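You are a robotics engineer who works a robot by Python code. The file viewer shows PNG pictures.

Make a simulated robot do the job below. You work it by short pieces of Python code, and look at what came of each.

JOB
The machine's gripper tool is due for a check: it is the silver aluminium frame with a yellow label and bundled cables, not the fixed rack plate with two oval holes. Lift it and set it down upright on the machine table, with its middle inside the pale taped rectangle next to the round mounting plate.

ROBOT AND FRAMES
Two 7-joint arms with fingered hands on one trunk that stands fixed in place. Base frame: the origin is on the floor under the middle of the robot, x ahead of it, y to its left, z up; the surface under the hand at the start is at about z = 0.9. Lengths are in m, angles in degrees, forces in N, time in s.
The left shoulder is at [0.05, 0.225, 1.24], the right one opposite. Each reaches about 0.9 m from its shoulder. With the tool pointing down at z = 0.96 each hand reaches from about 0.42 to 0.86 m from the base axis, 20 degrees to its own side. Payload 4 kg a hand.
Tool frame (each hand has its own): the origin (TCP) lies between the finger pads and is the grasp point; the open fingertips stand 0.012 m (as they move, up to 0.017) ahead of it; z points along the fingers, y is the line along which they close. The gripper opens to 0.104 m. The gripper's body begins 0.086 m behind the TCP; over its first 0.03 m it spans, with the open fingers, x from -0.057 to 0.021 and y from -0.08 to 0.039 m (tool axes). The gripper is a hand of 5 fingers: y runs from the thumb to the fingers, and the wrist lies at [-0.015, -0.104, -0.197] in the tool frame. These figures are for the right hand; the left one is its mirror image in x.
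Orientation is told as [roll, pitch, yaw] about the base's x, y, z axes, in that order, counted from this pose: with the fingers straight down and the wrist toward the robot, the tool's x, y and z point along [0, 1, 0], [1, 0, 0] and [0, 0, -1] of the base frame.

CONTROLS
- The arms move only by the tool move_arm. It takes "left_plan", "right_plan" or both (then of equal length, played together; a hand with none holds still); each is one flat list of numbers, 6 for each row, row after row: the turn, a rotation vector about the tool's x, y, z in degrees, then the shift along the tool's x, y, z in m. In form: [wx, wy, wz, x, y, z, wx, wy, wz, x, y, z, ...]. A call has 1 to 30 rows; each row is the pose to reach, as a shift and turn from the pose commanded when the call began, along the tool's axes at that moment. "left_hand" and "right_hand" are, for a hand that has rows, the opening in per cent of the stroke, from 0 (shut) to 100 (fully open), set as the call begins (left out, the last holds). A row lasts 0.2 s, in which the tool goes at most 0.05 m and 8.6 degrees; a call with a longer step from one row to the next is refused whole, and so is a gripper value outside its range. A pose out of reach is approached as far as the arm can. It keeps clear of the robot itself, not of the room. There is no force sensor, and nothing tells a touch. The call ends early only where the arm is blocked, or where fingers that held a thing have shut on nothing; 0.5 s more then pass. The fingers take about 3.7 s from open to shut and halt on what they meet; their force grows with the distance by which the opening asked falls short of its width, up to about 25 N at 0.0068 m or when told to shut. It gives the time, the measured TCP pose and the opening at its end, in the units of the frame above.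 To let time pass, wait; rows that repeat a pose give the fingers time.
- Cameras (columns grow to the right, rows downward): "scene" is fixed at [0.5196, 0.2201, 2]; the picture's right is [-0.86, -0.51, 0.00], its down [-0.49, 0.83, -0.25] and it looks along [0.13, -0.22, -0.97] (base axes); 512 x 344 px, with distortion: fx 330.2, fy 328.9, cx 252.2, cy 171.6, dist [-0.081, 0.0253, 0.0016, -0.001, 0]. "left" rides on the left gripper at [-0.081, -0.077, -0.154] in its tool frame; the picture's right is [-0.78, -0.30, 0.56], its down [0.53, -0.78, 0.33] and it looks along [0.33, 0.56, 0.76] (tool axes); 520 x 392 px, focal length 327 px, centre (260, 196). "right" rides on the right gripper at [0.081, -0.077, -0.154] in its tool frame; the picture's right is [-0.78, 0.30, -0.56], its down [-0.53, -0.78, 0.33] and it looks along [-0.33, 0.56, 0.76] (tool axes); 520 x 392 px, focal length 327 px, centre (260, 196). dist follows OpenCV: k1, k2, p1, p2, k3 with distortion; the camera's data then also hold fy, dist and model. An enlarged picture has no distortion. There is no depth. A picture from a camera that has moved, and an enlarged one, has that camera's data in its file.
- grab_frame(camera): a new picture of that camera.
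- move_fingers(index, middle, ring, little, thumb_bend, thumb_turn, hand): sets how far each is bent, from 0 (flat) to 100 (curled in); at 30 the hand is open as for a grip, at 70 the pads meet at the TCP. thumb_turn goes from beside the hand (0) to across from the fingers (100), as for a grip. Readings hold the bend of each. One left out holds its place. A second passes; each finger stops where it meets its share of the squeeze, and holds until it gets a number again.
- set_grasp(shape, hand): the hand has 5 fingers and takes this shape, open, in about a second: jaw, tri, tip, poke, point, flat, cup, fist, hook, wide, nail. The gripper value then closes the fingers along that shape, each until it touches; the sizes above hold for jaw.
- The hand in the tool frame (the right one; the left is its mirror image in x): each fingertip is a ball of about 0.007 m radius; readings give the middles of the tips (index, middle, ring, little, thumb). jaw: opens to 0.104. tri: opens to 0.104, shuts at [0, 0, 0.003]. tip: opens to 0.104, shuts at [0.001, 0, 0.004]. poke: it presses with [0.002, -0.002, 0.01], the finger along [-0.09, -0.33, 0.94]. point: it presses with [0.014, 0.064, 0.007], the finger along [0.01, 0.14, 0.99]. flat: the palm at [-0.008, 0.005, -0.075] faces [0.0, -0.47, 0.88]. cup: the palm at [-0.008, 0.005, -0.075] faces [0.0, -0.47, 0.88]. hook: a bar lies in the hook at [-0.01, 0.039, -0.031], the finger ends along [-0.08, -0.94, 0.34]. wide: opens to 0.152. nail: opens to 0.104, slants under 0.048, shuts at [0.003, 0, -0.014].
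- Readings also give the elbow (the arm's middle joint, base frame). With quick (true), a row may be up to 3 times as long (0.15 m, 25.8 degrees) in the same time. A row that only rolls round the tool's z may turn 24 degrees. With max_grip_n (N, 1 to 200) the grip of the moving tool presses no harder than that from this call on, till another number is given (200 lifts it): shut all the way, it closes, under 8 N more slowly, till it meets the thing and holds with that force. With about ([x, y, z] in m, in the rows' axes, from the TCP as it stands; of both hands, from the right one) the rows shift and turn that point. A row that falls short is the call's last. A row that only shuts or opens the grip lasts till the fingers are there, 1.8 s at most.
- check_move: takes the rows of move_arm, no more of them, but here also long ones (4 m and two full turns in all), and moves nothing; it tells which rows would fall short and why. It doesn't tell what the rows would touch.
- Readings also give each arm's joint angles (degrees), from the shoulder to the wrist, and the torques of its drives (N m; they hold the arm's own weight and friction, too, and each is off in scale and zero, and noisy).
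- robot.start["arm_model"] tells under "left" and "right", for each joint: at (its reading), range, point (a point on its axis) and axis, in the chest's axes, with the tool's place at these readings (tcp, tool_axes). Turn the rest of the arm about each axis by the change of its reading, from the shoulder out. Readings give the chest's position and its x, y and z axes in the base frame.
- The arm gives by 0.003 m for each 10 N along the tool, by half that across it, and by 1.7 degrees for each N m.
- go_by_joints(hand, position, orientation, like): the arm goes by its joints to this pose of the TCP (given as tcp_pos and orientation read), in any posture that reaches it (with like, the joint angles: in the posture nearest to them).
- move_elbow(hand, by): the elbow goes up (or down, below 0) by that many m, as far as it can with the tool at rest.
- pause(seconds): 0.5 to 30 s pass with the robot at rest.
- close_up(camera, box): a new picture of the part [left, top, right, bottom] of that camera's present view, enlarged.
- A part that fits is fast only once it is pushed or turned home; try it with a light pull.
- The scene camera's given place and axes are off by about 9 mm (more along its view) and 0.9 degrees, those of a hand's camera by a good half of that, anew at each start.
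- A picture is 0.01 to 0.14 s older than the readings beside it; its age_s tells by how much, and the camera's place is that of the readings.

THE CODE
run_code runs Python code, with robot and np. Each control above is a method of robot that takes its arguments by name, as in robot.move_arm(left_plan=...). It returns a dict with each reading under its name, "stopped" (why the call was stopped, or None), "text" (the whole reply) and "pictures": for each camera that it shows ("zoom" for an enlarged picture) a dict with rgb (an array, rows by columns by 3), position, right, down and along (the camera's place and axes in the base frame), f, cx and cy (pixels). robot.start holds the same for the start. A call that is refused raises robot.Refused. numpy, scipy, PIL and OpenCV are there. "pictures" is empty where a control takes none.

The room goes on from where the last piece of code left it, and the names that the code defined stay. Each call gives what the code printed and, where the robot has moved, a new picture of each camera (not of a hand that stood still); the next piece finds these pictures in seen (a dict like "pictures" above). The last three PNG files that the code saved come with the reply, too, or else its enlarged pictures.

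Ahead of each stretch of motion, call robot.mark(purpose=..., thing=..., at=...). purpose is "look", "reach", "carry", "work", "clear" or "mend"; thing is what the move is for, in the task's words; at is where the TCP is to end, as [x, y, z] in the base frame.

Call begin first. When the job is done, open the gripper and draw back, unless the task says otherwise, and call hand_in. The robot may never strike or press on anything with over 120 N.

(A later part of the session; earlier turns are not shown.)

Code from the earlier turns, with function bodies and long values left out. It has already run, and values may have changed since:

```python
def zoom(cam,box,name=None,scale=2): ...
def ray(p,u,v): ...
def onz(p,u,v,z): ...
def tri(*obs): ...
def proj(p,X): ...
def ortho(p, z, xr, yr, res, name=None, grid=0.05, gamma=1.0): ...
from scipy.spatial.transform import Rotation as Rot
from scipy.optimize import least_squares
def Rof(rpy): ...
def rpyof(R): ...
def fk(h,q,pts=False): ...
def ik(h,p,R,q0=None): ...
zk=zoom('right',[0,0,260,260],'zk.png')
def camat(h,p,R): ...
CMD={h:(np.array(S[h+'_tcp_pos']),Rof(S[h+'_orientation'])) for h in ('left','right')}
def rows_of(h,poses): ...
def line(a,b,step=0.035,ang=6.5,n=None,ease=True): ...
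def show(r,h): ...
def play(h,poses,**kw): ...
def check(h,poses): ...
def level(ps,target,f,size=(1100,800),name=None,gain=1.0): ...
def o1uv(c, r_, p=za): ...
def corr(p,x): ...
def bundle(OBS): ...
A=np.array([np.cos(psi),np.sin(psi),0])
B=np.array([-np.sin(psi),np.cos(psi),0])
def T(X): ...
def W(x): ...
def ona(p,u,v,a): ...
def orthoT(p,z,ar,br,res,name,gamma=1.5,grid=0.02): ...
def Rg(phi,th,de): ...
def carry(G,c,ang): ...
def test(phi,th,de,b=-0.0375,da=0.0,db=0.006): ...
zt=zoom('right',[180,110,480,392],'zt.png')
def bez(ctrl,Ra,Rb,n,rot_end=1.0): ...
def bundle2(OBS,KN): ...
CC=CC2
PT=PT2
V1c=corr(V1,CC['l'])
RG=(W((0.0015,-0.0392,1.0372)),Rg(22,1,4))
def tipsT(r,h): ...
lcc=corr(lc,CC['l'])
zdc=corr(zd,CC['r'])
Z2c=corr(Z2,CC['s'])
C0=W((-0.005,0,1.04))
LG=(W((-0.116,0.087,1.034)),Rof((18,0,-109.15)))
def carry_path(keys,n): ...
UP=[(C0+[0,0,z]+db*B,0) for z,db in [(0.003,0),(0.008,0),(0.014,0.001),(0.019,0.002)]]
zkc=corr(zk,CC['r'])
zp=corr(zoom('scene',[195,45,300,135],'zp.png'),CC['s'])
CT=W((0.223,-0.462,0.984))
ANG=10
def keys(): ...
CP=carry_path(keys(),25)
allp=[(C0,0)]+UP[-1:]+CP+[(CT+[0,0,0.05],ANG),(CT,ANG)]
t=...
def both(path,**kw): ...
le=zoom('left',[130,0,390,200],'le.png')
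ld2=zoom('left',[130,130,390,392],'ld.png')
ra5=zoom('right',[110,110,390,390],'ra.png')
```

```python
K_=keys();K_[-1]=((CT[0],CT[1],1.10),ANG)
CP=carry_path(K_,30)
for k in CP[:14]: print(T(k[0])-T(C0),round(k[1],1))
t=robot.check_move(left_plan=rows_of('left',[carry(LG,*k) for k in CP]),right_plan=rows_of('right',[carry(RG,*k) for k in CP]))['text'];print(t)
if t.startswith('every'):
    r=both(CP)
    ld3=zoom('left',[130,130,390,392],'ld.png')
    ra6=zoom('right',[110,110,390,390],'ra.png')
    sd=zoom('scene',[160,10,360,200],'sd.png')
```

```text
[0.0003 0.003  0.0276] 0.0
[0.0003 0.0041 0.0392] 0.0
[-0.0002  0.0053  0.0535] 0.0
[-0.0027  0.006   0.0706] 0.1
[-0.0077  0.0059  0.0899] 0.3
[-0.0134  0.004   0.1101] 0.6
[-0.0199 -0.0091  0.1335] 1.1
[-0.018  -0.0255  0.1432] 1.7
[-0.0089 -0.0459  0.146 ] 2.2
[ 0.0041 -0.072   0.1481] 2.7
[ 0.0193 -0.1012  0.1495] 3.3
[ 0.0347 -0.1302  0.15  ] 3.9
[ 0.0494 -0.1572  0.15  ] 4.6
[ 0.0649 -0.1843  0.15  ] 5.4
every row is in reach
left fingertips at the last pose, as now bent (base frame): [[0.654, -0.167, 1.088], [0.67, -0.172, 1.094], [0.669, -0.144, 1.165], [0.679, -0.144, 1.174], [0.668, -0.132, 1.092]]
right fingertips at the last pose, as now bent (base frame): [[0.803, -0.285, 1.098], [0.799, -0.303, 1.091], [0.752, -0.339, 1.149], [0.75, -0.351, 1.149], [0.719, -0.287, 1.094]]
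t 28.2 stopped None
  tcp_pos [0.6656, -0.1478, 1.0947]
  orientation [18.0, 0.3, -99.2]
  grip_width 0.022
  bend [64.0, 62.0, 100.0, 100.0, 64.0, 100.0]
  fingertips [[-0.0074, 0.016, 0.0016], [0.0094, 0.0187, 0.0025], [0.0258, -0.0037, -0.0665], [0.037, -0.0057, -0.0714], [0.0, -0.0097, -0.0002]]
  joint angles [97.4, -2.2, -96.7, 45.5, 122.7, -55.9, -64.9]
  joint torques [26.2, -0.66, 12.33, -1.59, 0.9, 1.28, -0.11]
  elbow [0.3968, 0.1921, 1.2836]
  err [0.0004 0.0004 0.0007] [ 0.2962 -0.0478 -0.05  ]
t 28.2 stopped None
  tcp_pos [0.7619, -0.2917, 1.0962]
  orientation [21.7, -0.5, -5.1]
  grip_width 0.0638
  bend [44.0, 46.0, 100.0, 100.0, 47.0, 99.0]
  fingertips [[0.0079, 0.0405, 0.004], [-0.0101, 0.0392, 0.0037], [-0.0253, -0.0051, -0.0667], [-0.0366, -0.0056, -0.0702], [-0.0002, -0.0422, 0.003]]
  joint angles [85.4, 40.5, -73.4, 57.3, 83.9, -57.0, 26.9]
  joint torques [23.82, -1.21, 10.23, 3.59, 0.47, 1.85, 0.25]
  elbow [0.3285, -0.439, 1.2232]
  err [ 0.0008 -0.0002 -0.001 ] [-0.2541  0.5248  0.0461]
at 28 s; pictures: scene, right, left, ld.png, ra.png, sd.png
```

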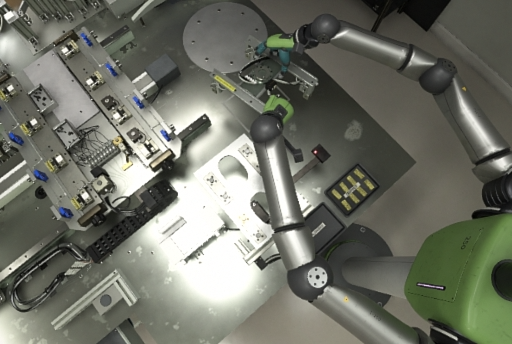

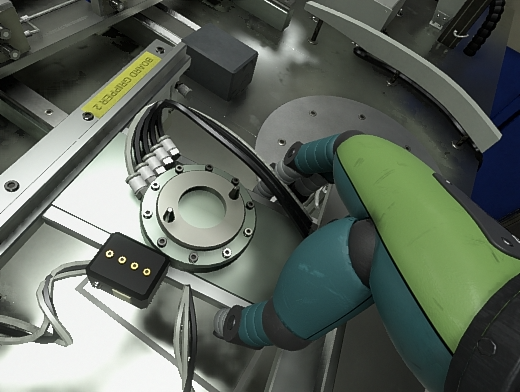

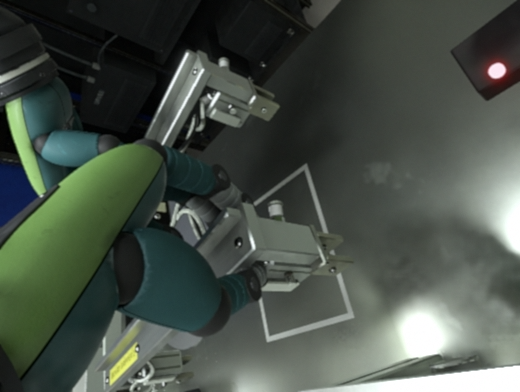

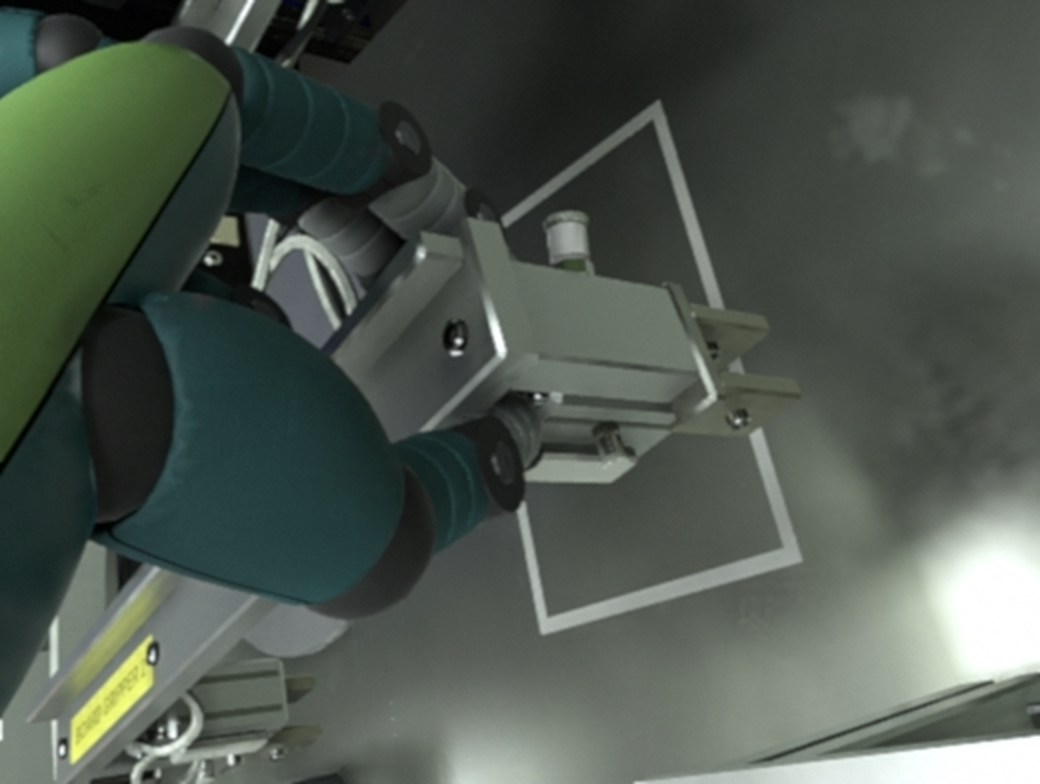

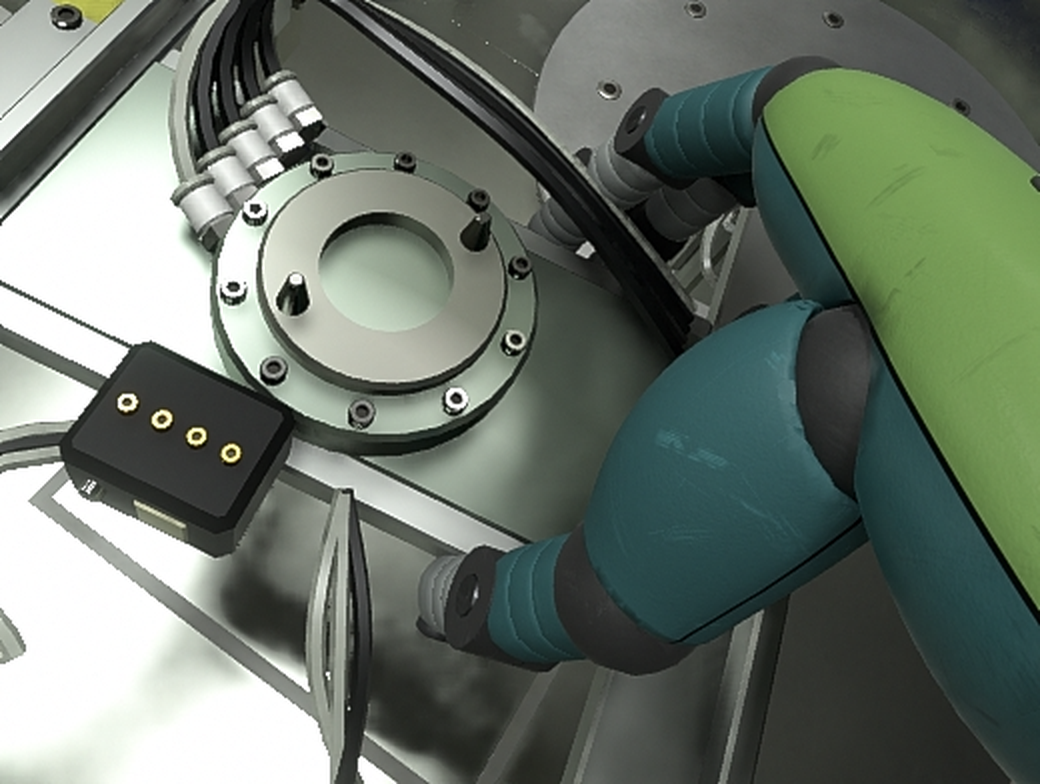

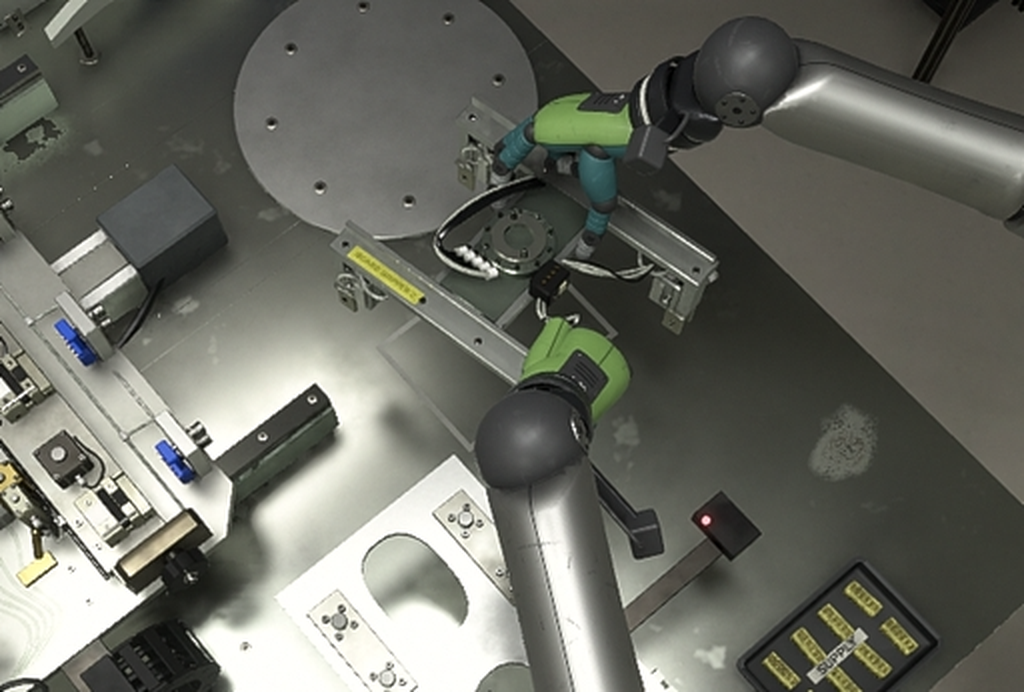

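```python
rC=r
L3=robot.grab_frame(camera='left')['pictures']['left'];R3=robot.grab_frame(camera='right')['pictures']['right']
le2=zoom('left',[130,0,390,200],'le.png')
rf=zoom('right',[0,30,260,300],'rf.png')
se=zoom('scene',[205,25,330,120],'se.png')
print('LED',tri((corr(L3,CC['l']),497,70),(corr(sd,CC['s']),706/2,520/2)))
print('left cam now',L3['position'])
ld3c=corr(ld3,CC['l'])
for uv in [(659,99),(802,560),(541,635)]: print('tape by left cam',T(onz(ld3c,uv[0]/2,uv[1]/2,0.9005)))
print('rack corner',T(tri((ld3c,636/2,782/2),(corr(sd,CC['s']),456/2,455/2))[0]))
print('tape tri',tri((ld3c,802/2,560/2),(corr(ra6,CC['r']),28/2,501/2),(zdc,171/2,304/2),(zp,520/2,673/2)),tri((ld3c,659/2,99/2),(zdc,553/2,727/2),(zp,836/2,421/2)))
```

```text
LED (array([ 0.5118, -0.1541,  1.0212]), [0.0, 0.0])
left cam now [ 0.5527 -0.0516  1.2166]
tape by left cam [ 0.1761 -0.5623  0.9005]
tape by left cam [ 0.1767 -0.3618  0.9005]
tape by left cam [ 0.3269 -0.3615  0.9005]
rack corner [ 0.1376 -0.3175  1.0428]
tape tri (array([ 0.7496, -0.143 ,  0.9006]), [0.0011, 0.0006, 0.0006, 0.0011]) (array([ 0.6834, -0.332 ,  0.9007]), [0.001, 0.0007, 0.0017])
at 28 s; pictures: le.png, rf.png, se.png
```

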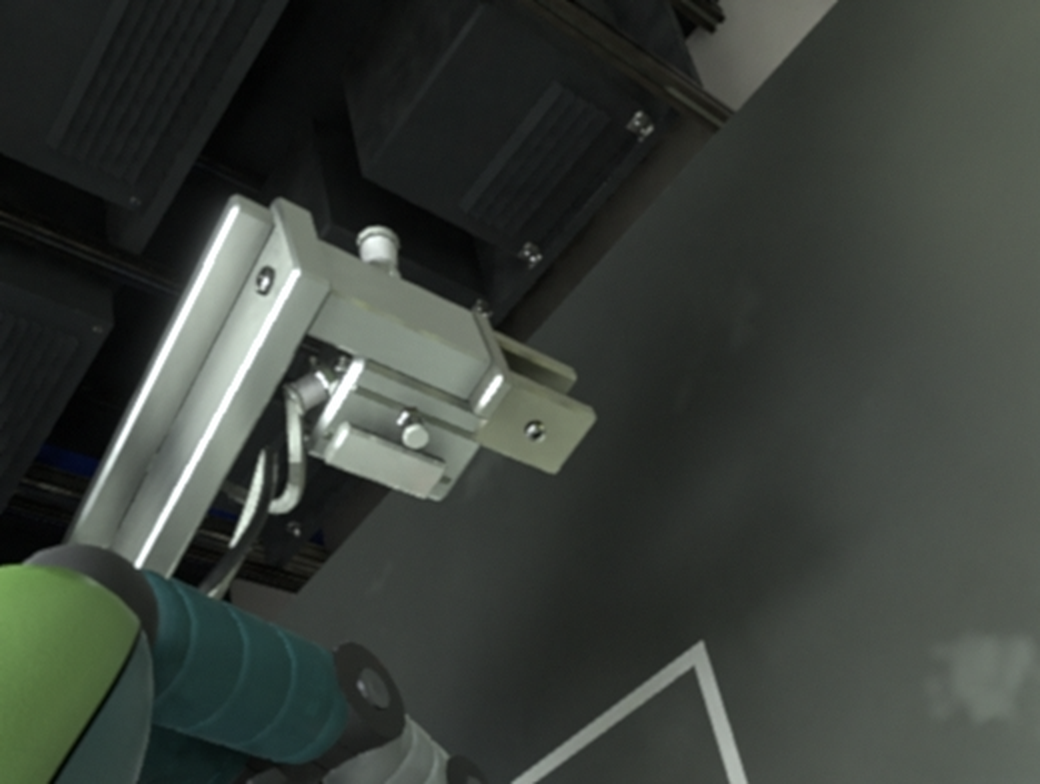

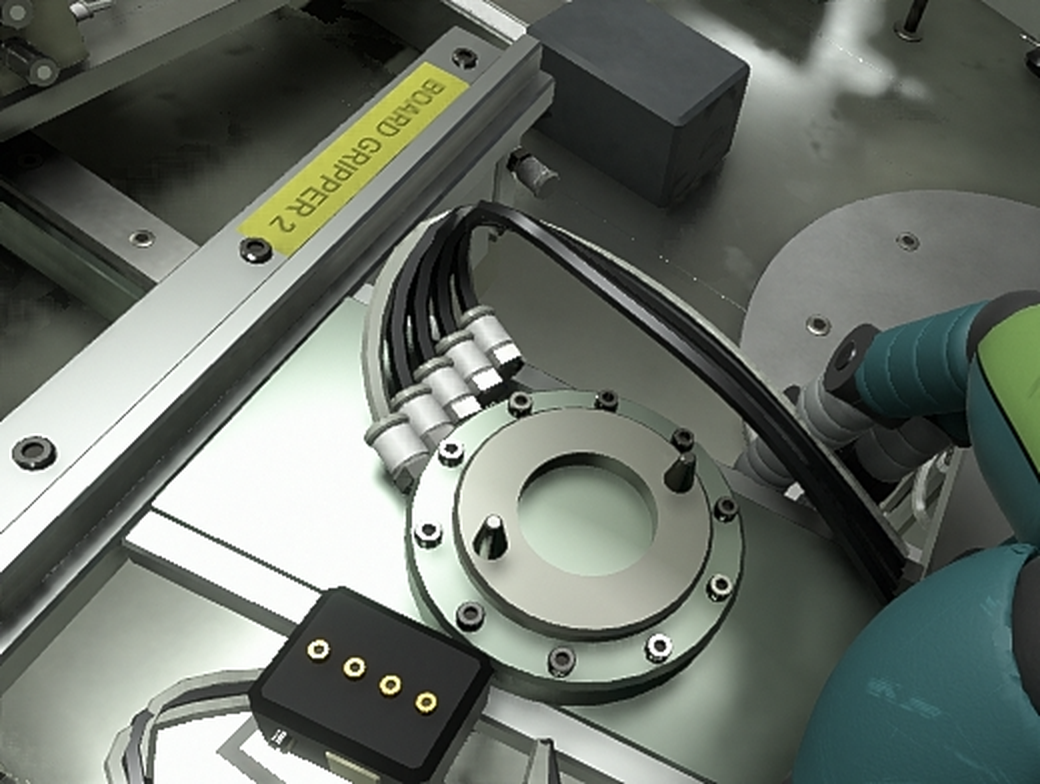

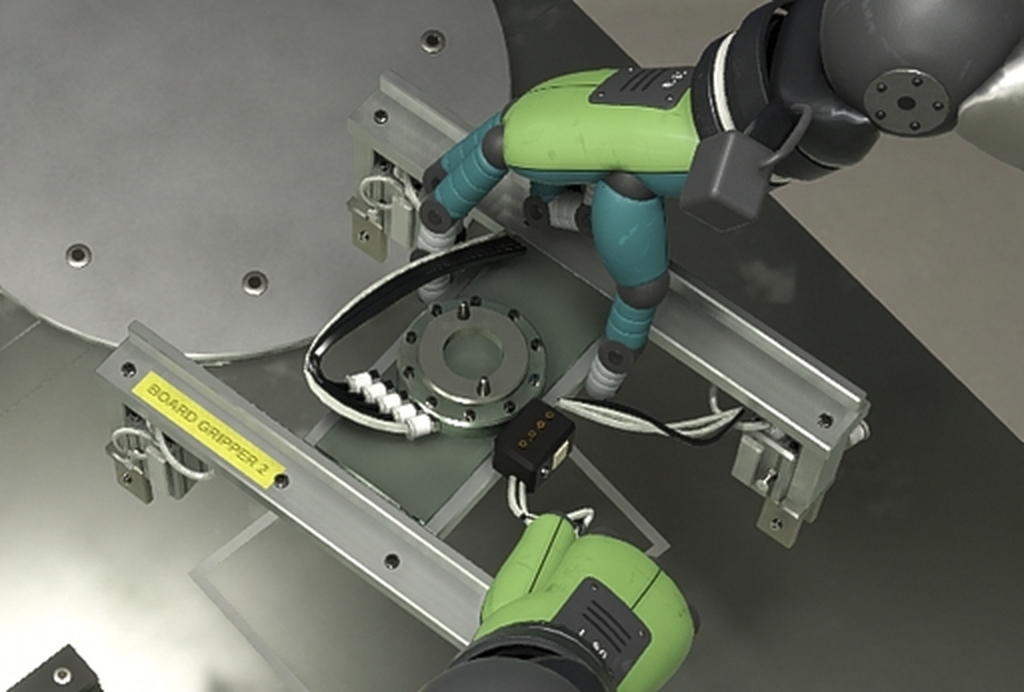

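```python
def fitpose(obs,c,ang):
    obs=[(n,corr(p,CC[k]),np.array(uv)/2,k) for n,k,p,uv in obs]
    def f(x):
        R=Rot.from_rotvec(x[3:]).as_matrix()
        return np.concatenate([(proj(p,x[:3]+R@(PT[n]-C0))[0]-uv)/p['f']/(0.001 if k=='s' else 0.003) for n,p,uv,k in obs])
    s=least_squares(f,np.r_[c,0,0,np.radians(ang)]);print('centre',s.x[:3],T(s.x[:3]),'rot',Rot.from_rotvec(s.x[3:]).as_euler('xyz',degrees=True),'rms',np.sqrt((s.fun**2).mean()))
    return s.x[:3],Rot.from_rotvec(s.x[3:]).as_matrix()
print('just lifted (reference)')
fitpose([('s_f4','l',ld2,(501,350)),('s_f2','l',ld2,(179,657)),('s_f1','l',ld2,(81,750)),('s_n4','l',le,(270,286)),('pin1','r',ra5,(472,216)),('pin2','r',ra5,(282,282)),('c1','r',ra5,(116,405)),('c4','r',ra5,(217,453)),('s_f2','r',ra5,(68,35))],C0,0)
print('now')
cN,RN=fitpose([('s_f4','l',ld3,(454,338)),('s_f2','l',ld3,(152,653)),('s_f1','l',ld3,(62,747)),('s_n4','l',le2,(264,280)),
('pin1','r',rf,(687,457)),('pin2','r',rf,(494,522)),('c1','r',rf,(318,649)),('c4','r',rf,(426,702)),('s_f2','r',rf,(255,248)),('s_f1','r',rf,(464,56)),('s_f3','r',rf,(33,451)),
('s_f1','s',se,(128,369)),('s_f2','s',se,(281,481)),('s_f3','s',se,(391,561)),('s_n1','s',se,(380,116)),('s_n4','s',se,(825,420))],[0.76,-0.25,1.1],10)
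def tomodel(X): return T(C0+RN.T@(X-cN))
sec=corr(se,CC['s']);le2c=corr(le2,CC['l'])
print('toe near right',tomodel(tri((sec,792/2,548/2),(le2c,596/2,413/2))[0]),tomodel(tri((sec,756/2,526/2),(le2c,555/2,474/2))[0]))
def onb(p,u,v,b):
    o,d=ray(p,u,v);o2=tomodel(o);d2=tomodel(o+d)-o2;return o2+d2*(b-o2[1])/d2[1]
for n,uv,b in [('nr',(792,548),-0.0715),('nr',(756,526),-0.0715),('fr',(383,262),-0.0715),('fr',(351,243),-0.0715),('fl',(148,504),0.1025),('fl',(119,483),0.1025)]: print(n,onb(sec,uv[0]/2,uv[1]/2,b))
```

```text
just lifted (reference)
centre [0.6956 0.2612 1.0606] [-0.007   0.0012  1.0606] rot [1.1099 0.5811 0.3188] rms 1.0758343115995155
now
centre [ 0.7602 -0.2554  1.1026] [ 0.2235 -0.4657  1.1026] rot [ 3.6892  0.122  10.5102] rms 0.572525880427694
toe near right [-0.137  -0.0726  0.9552] [-0.1174 -0.0716  0.9546]
nr [-0.1385 -0.0715  0.9579]
nr [-0.1182 -0.0715  0.9555]
fr [ 0.1059 -0.0715  0.9573]
fr [ 0.1259 -0.0715  0.9547]
fl [0.1039 0.1025 0.9606]
fl [0.1217 0.1025 0.9601]
at 28 s; pictures: none, as the robot has not moved
```

```python
def both2(pl_,pr_,**kw):
    r=robot.move_arm(left_plan=rows_of('left',pl_),right_plan=rows_of('right',pr_),**kw)
    if r['stopped'] is None: CMD['left']=pl_[-1];CMD['right']=pr_[-1]
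    else:
        print(r['text'])
        for h in CMD: CMD[h]=(np.array(r[h+'_tcp_pos']),Rof(r[h+'_orientation']))
    for h,p in (('left',pl_[-1]),('right',pr_[-1])):
        show(r,h);print('  err',np.array(r[h+'_tcp_pos'])-p[0],np.degrees(Rot.from_matrix(Rof(r[h+'_orientation'])@p[1].T).as_rotvec()))
    return r
cE=W((0.222,-0.464,0.9855));rvE=-np.radians(3.3)*np.array([np.cos(np.radians(10.5)),np.sin(np.radians(10.5)),0])
print('rest tilt',(Rot.from_rotvec(rvE)*Rot.from_matrix(RN)).as_euler('xyz',degrees=True))
ts=[0.06,0.16,0.29,0.43,0.57,0.69,0.79,0.865,0.92,0.955,0.98,1.0]
def mv(h):
    out=[]
    for t in ts:
        D=Rot.from_rotvec(rvE*min(1,t/0.85)).as_matrix();out.append((cN+(cE-cN)*t+D@(CMD[h][0]-cN),D@CMD[h][1]))
    return out
pl_,pr_=mv('left'),mv('right')
print('left cam at end',T(camat('left',*pl_[-1])['position']),'left tcp',T(pl_[-1][0]))
t=robot.check_move(left_plan=rows_of('left',pl_),right_plan=rows_of('right',pr_))['text'];print(t)
if t.startswith('every'):
    robot.mark(purpose='carry',thing='gripper tool',at=[float(x) for x in pr_[-1][0]])
    r=both2(pl_,pr_)
    lg=zoom('left',[100,0,420,392],'ld.png')
    rg=zoom('right',[0,30,260,300],'rf.png')
    sg=zoom('scene',[205,35,330,130],'se.png')
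```

```text
rest tilt [ 0.3892  0.1224 10.5032]
left cam at end [-0.0421 -0.3344  1.0845] left tcp [ 0.0974 -0.3945  0.9698]
every row is in reach
left fingertips at the last pose, as now bent (base frame): [[0.655, -0.162, 0.967], [0.671, -0.165, 0.972], [0.667, -0.139, 1.041], [0.677, -0.138, 1.049], [0.666, -0.136, 0.97]]
right fingertips at the last pose, as now bent (base frame): [[0.802, -0.285, 0.982], [0.799, -0.302, 0.977], [0.75, -0.334, 1.037], [0.748, -0.347, 1.037], [0.718, -0.285, 0.978]]
t 31.0 stopped None
  tcp_pos [0.6641, -0.1458, 0.9696]
  orientation [19.3, -2.8, -98.7]
  grip_width 0.0224
  bend [64.0, 62.0, 100.0, 100.0, 63.0, 100.0]
  fingertips [[-0.0074, 0.016, 0.0016], [0.0081, 0.0185, 0.0028], [0.0258, -0.0037, -0.0665], [0.037, -0.0057, -0.0714], [0.0002, -0.01, 0.0009]]
  joint angles [85.2, -0.2, -97.8, 47.8, 119.4, -44.4, -70.2]
  joint torques [26.19, -1.79, 12.36, 0.52, 0.79, 1.05, -0.08]
  elbow [0.4004, 0.2049, 1.2073]
  err [-0.0003  0.001  -0.0002] [ 0.2745 -0.2345  0.4899]
t 31.0 stopped None
  tcp_pos [0.7612, -0.2914, 0.9834]
  orientation [18.7, -1.5, -4.8]
  grip_width 0.0638
  bend [44.0, 46.0, 100.0, 100.0, 47.0, 99.0]
  fingertips [[0.0079, 0.0405, 0.004], [-0.0101, 0.0392, 0.0037], [-0.0253, -0.0051, -0.0667], [-0.0366, -0.0056, -0.0702], [-0.0002, -0.0422, 0.003]]
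  joint angles [76.3, 39.9, -76.9, 57.7, 79.6, -45.8, 27.3]
  joint torques [24.74, -0.52, 9.92, 3.28, 0.03, 1.96, 0.23]
  elbow [0.3246, -0.4356, 1.1783]
  err [ 0.0009 -0.0018  0.0013] [-0.0868  0.3972  0.2663]
at 31 s; pictures: scene, right, left, ld.png, rf.png, se.png
```

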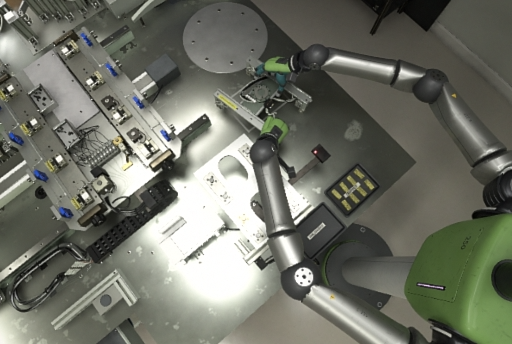

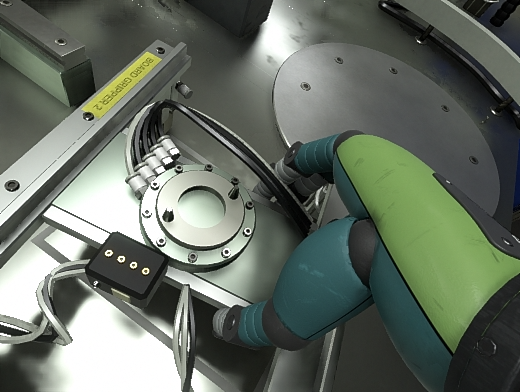

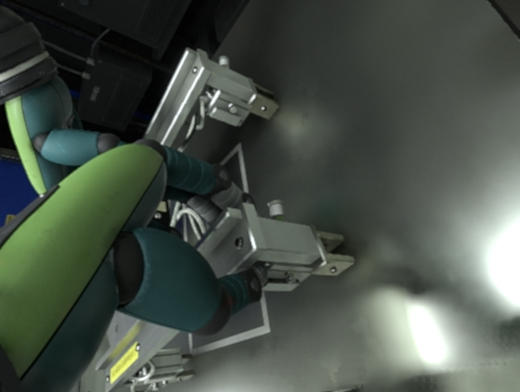

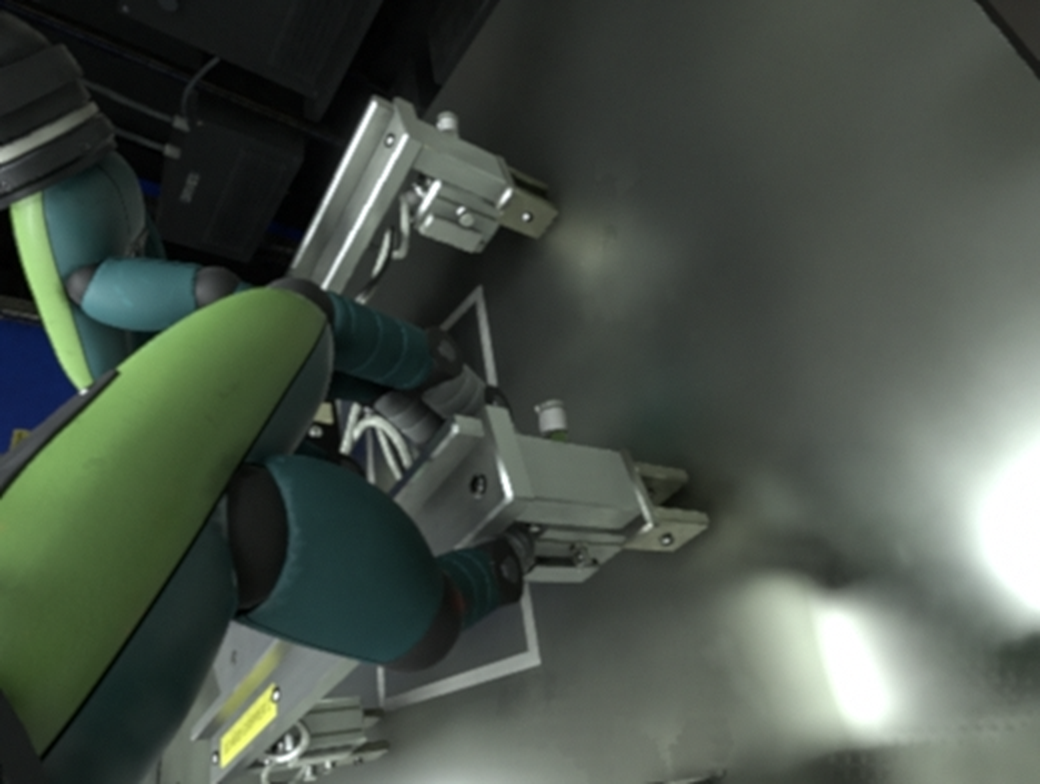

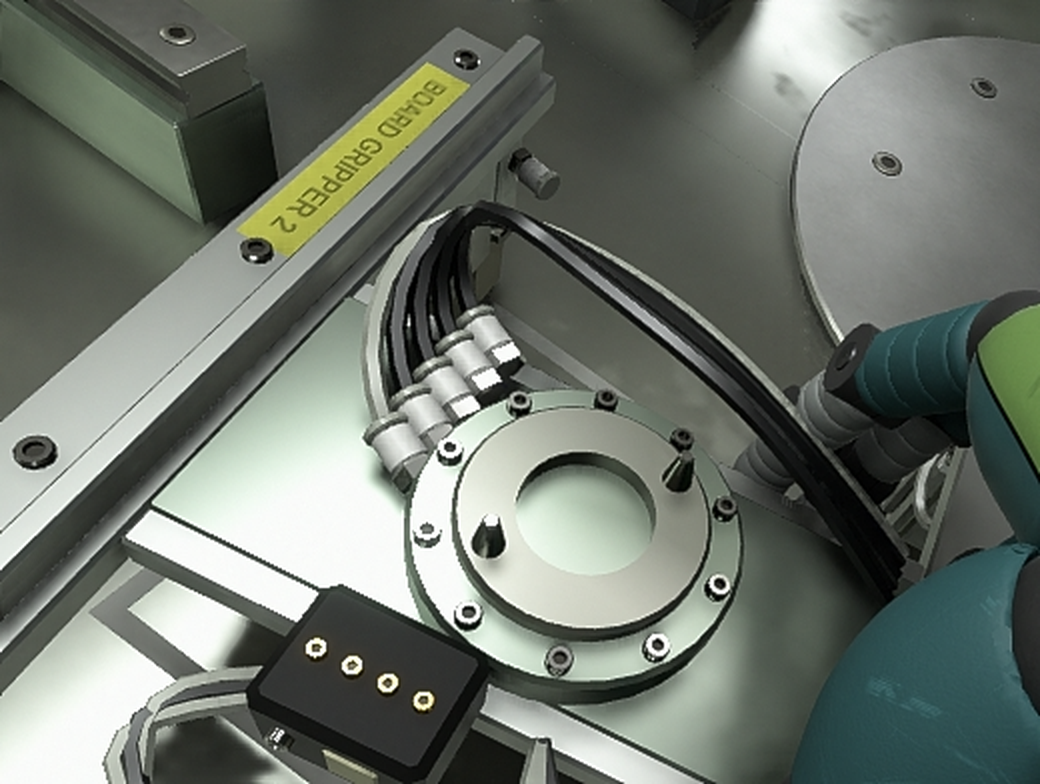

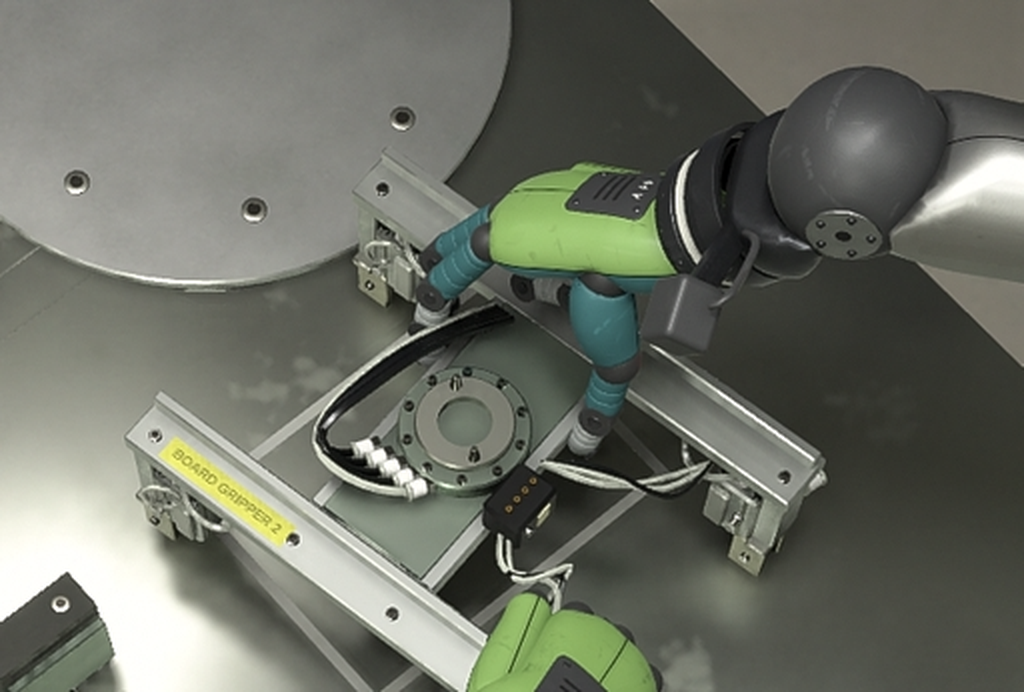

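```python
cN,RN=fitpose([('s_f4','l',lg,(477,484)),('s_f2','l',lg,(276,694)),('s_f1','l',lg,(215,758)),('s_n4','l',lg,(389,140)),
('pin1','r',rg,(686,456)),('pin2','r',rg,(492,520)),('c1','r',rg,(316,648)),('c4','r',rg,(423,701)),('s_f2','r',rg,(256,248)),('s_f1','r',rg,(466,57)),('s_f3','r',rg,(34,450)),
('s_f1','s',sg,(155,435)),('s_f2','s',sg,(293,539)),('s_f3','s',sg,(391,613)),('s_n1','s',sg,(382,188)),('s_n4','s',sg,(784,476))],[0.76,-0.25,0.99],10)
sgc,lgc,rgc=corr(sg,CC['s']),corr(lg,CC['l']),corr(rg,CC['r'])
print('toe',tri((sgc,757/2,577/2),(lgc,559/2,211/2)),tri((sgc,727/2,556/2),(lgc,538/2,240/2)))
print('tape',tri((sgc,668/2,472/2),(lgc,481/2,285/2)),onz(lgc,540/2,662/2,0.9005),onz(rgc,89/2,611/2,0.9005))
for a_,b_ in [(0.126,0.101),(0.126,-0.093),(-0.137,0.101),(-0.137,-0.093)]:
    X=cN+RN@(W((a_,b_,0.955))-C0);print('foot',T(X),np.hypot(*(T(X)[:2]-[0.542,-0.553]))-0.164)
a1=zoom('left',[300,215,390,295],'ld.png');a2=zoom('left',[235,70,315,140],'le.png');a3=zoom('scene',[235,50,275,85],'se.png')
print(a1['position'],camat('left',np.array(r['left_tcp_pos']),Rof(r['left_orientation']))['position'])
```

```text
centre [ 0.758  -0.2528  0.987 ] [ 0.2205 -0.464   0.987 ] rot [ 0.1109  0.2584 10.6072] rms 0.8038831158540796
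toe (array([ 0.6179, -0.3027,  0.9035]), [0.001, 0.001]) (array([ 0.6365, -0.3054,  0.9031]), [0.0009, 0.0009])
tape (array([ 0.6847, -0.3334,  0.8998]), [0.0003, 0.0003]) [ 0.75   -0.1436  0.9005] [ 0.7491 -0.1425  0.9005]
foot [ 0.3303 -0.3407  0.9014] 0.13582859977873277
foot [ 0.366  -0.5314  0.9013] 0.013317458040394525
foot [ 0.0718 -0.3891  0.9027] 0.33395490732002586
foot [ 0.1075 -0.5798  0.9026] 0.2713200612850938
[ 0.5496 -0.0453  1.086 ] [ 0.5507 -0.0448  1.0843]
at 31 s; pictures: ld.png, le.png, se.png
```

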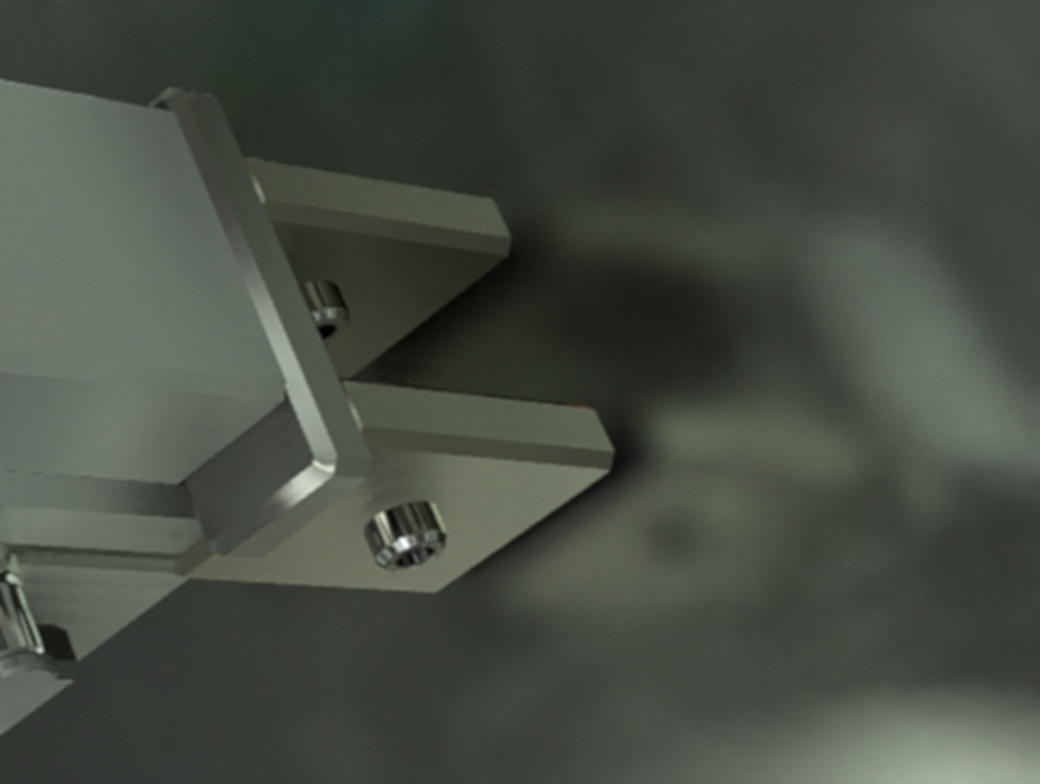

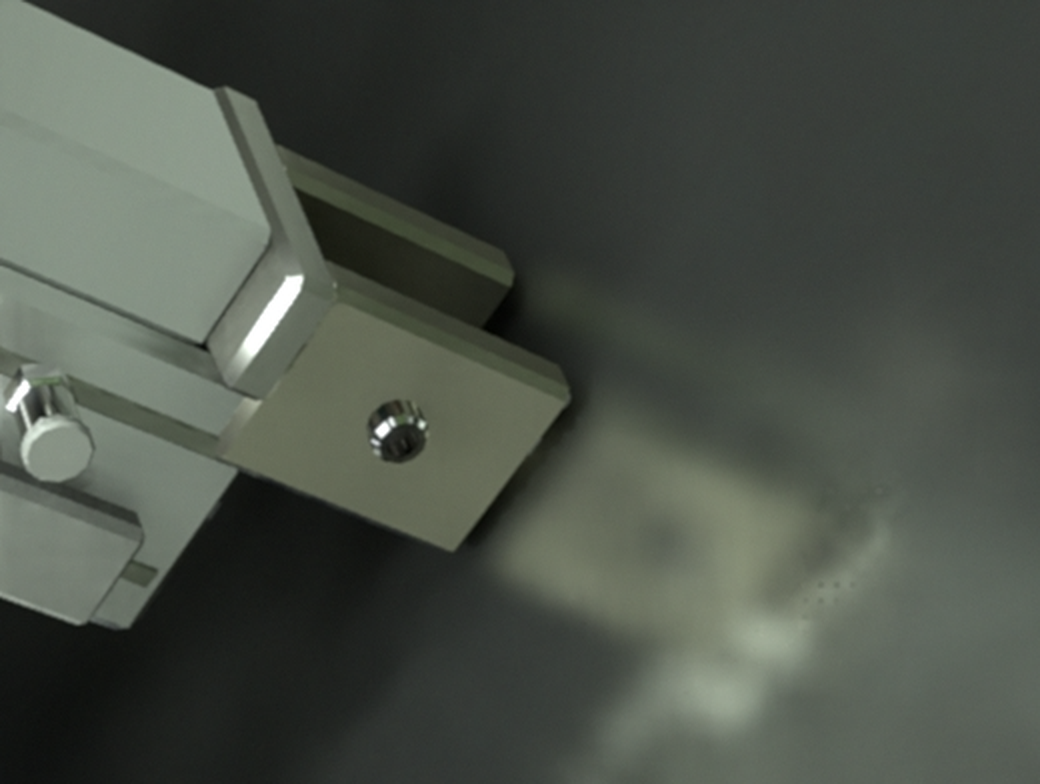

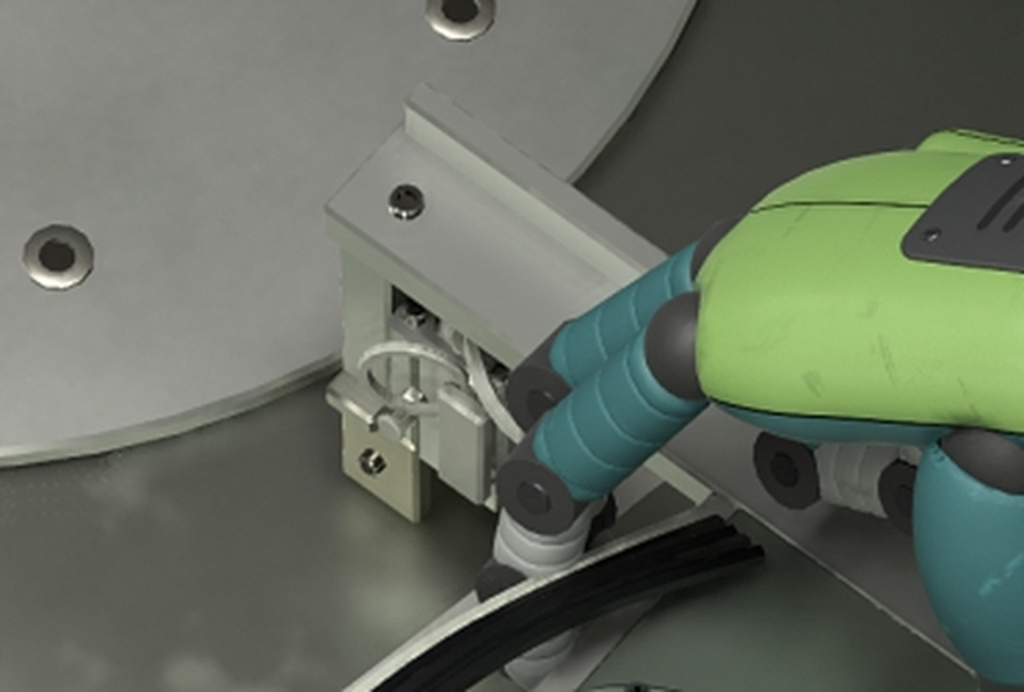

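```python
dn=lambda h:[(CMD[h][0]-[0,0,d],CMD[h][1]) for d in (0.002,0.0037)]
robot.mark(purpose='carry',thing='gripper tool',at=[float(x) for x in dn('right')[-1][0]])
r=both2(dn('left'),dn('right'))
a1=zoom('left',[300,215,390,295],'ld.png');a2=zoom('left',[235,70,315,140],'le.png');a3=zoom('scene',[235,50,275,85],'se.png')
```

```text
t 31.6 stopped None
  tcp_pos [0.6648, -0.1468, 0.9684]
  orientation [19.3, -2.8, -98.7]
  grip_width 0.0224
  bend [64.0, 62.0, 100.0, 100.0, 63.0, 100.0]
  fingertips [[-0.0074, 0.016, 0.0016], [0.0081, 0.0185, 0.0028], [0.0258, -0.0037, -0.0665], [0.037, -0.0057, -0.0714], [0.0002, -0.01, 0.0009]]
  joint angles [84.9, -0.2, -97.8, 47.7, 119.2, -44.2, -70.4]
  joint torques [24.82, -1.93, 11.35, 0.55, 0.72, 0.77, -0.04]
  elbow [0.3995, 0.203, 1.2076]
  err [0.0004 0.     0.0023] [ 0.2745 -0.2345  0.4899]
t 31.6 stopped None
  tcp_pos [0.7602, -0.2912, 0.9795]
  orientation [18.7, -1.5, -4.7]
  grip_width 0.0636
  bend [44.0, 46.0, 100.0, 100.0, 47.0, 99.0]
  fingertips [[0.0079, 0.0405, 0.004], [-0.0101, 0.0392, 0.0037], [-0.0253, -0.0051, -0.0667], [-0.0366, -0.0056, -0.0702], [-0.0002, -0.0422, 0.003]]
  joint angles [76.1, 39.8, -76.8, 57.4, 79.7, -45.6, 27.0]
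  joint torques [21.41, -0.21, 9.2, 2.78, 0.04, 1.81, 0.11]
  elbow [0.3242, -0.4329, 1.1794]
  err [-0.0001 -0.0016  0.0011] [-0.0872  0.3971  0.3663]
at 32 s; pictures: scene, ld.png, le.png, se.png
```

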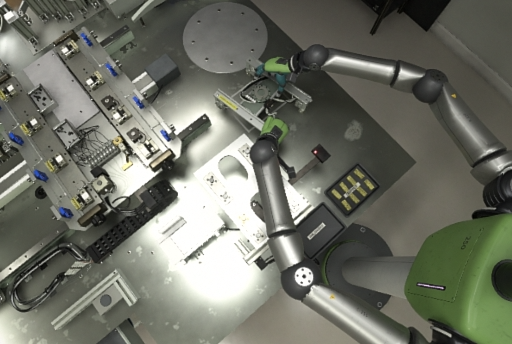

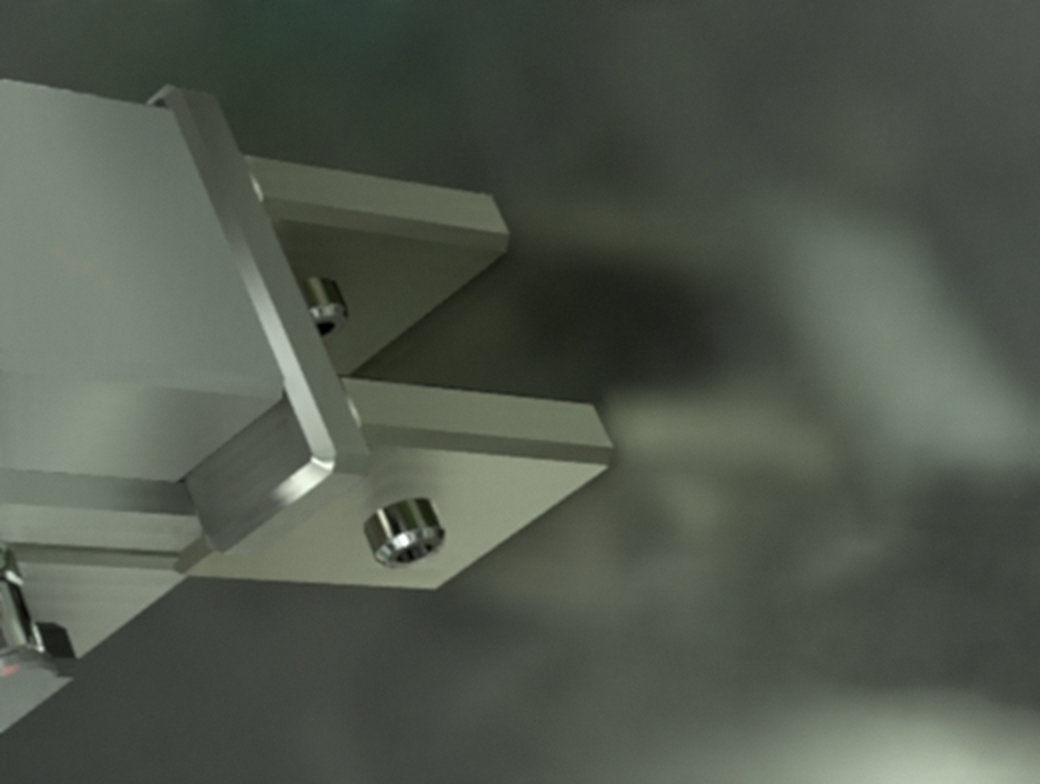

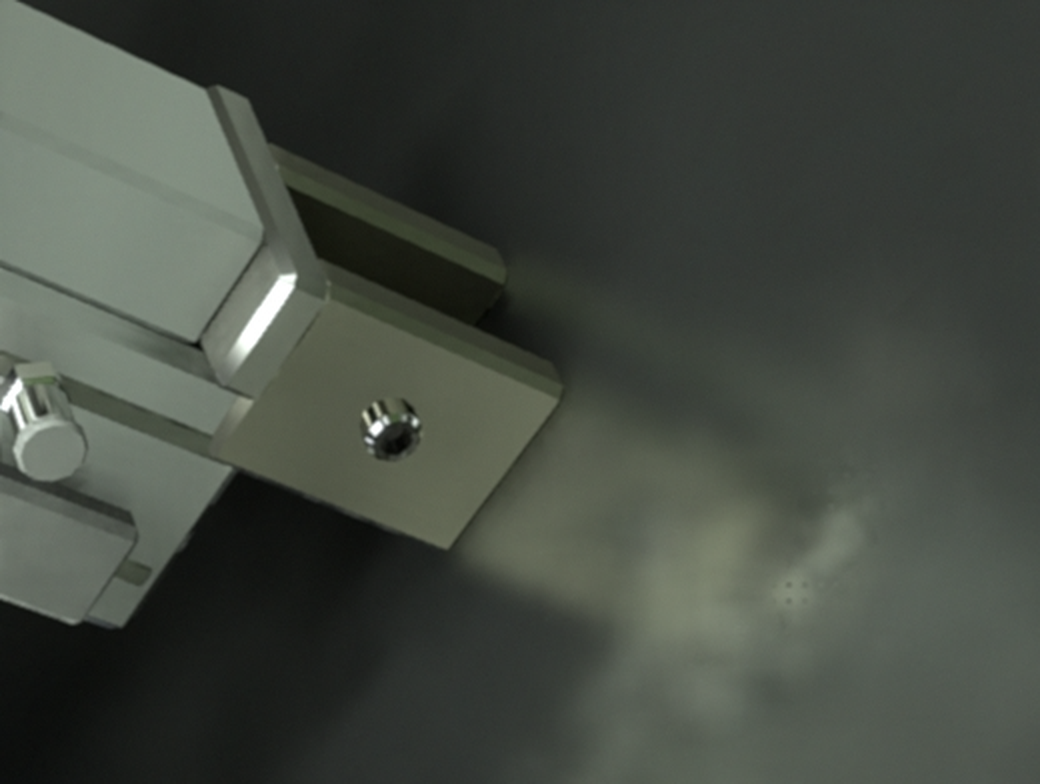

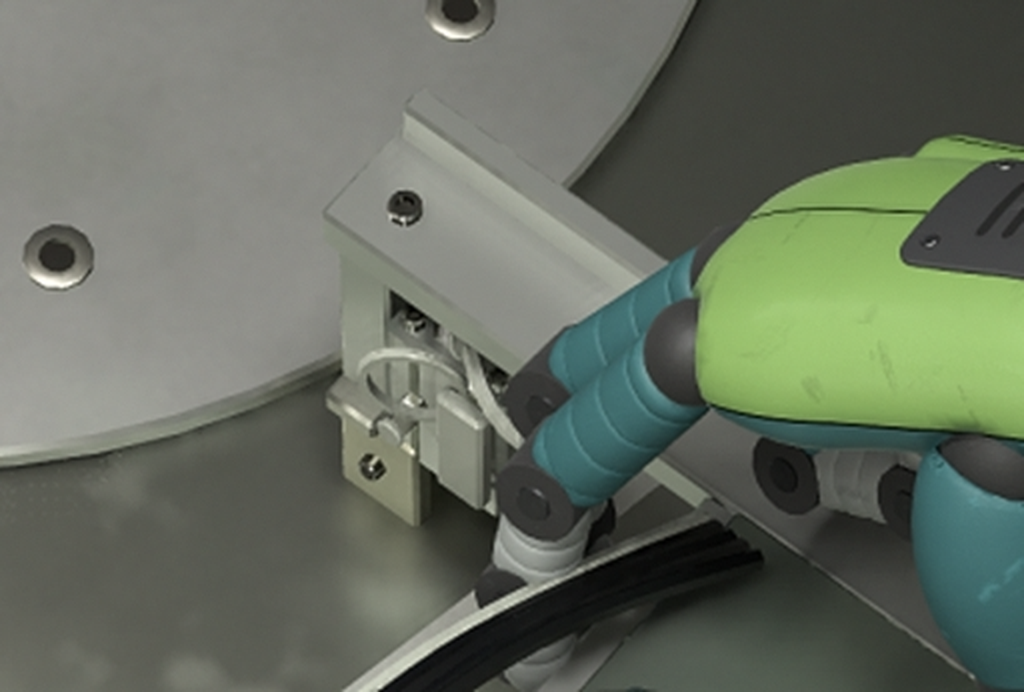

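```python
endL=(np.array([0.56,0.03,1.20]),CMD['left'][1]);endR=(np.array([0.65,-0.37,1.17]),CMD['right'][1])
robot.mark(purpose='clear',thing='gripper tool',at=[float(x) for x in endR[0]])
r=both2([CMD['left']],[CMD['right']],left_hand=55,right_hand=95)
cN=cN-[0,0,0.0025]
for h in ('left','right'): print(h,[tomodel(W(x)) for x in tipsT(r,h)[[0,1,4]]])
lg2=zoom('left',[100,0,420,392],'ld.png');rg2=zoom('right',[110,110,390,390],'ra.png')
```

```text
t 33.3 stopped None
  tcp_pos [0.6642, -0.1462, 0.9686]
  orientation [19.0, -3.2, -99.1]
  grip_width 0.0573
  bend [48.0, 48.0, 96.0, 96.0, 49.0, 100.0]
  fingertips [[-0.0089, 0.0359, 0.0032], [0.0087, 0.0362, 0.0039], [0.0248, -0.0064, -0.0576], [0.0358, -0.0076, -0.0611], [0.0001, -0.0374, 0.0027]]
  joint angles [84.6, -0.5, -97.1, 46.9, 119.8, -45.0, -71.4]
  joint torques [22.7, -0.45, 8.46, -0.37, 0.3, 0.49, -0.04]
  elbow [0.3974, 0.2007, 1.2073]
  err [-0.0002  0.0006  0.0025] [-0.0736  0.1239  0.074 ]
t 33.3 stopped None
  tcp_pos [0.7625, -0.2911, 0.9793]
  orientation [18.8, -1.7, -5.0]
  grip_width 0.0954
  bend [32.0, 32.0, 96.0, 97.0, 34.0, 98.0]
  fingertips [[0.0079, 0.0551, 0.004], [-0.0088, 0.0557, 0.0049], [-0.025, -0.0069, -0.057], [-0.0367, -0.0084, -0.0633], [0.0, -0.0572, 0.0019]]
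  joint angles [75.9, 39.8, -76.7, 57.3, 79.5, -45.1, 27.3]
  joint torques [19.07, 1.27, 6.88, 1.76, 0.11, 0.17, 0.11]
  elbow [0.3212, -0.4343, 1.1757]
  err [ 0.0022 -0.0015  0.0009] [-0.0041  0.1893  0.0692]
left [array([-0.1212,  0.0554,  1.0196]), array([-0.1043,  0.0552,  1.0248]), array([-0.1121,  0.1287,  1.0189])]
right [array([ 0.0597, -0.025 ,  1.0355]), array([ 0.0614, -0.0404,  1.0293]), array([-0.0518, -0.0401,  1.0311])]
at 33 s; pictures: scene, right, left, ld.png, ra.png
```

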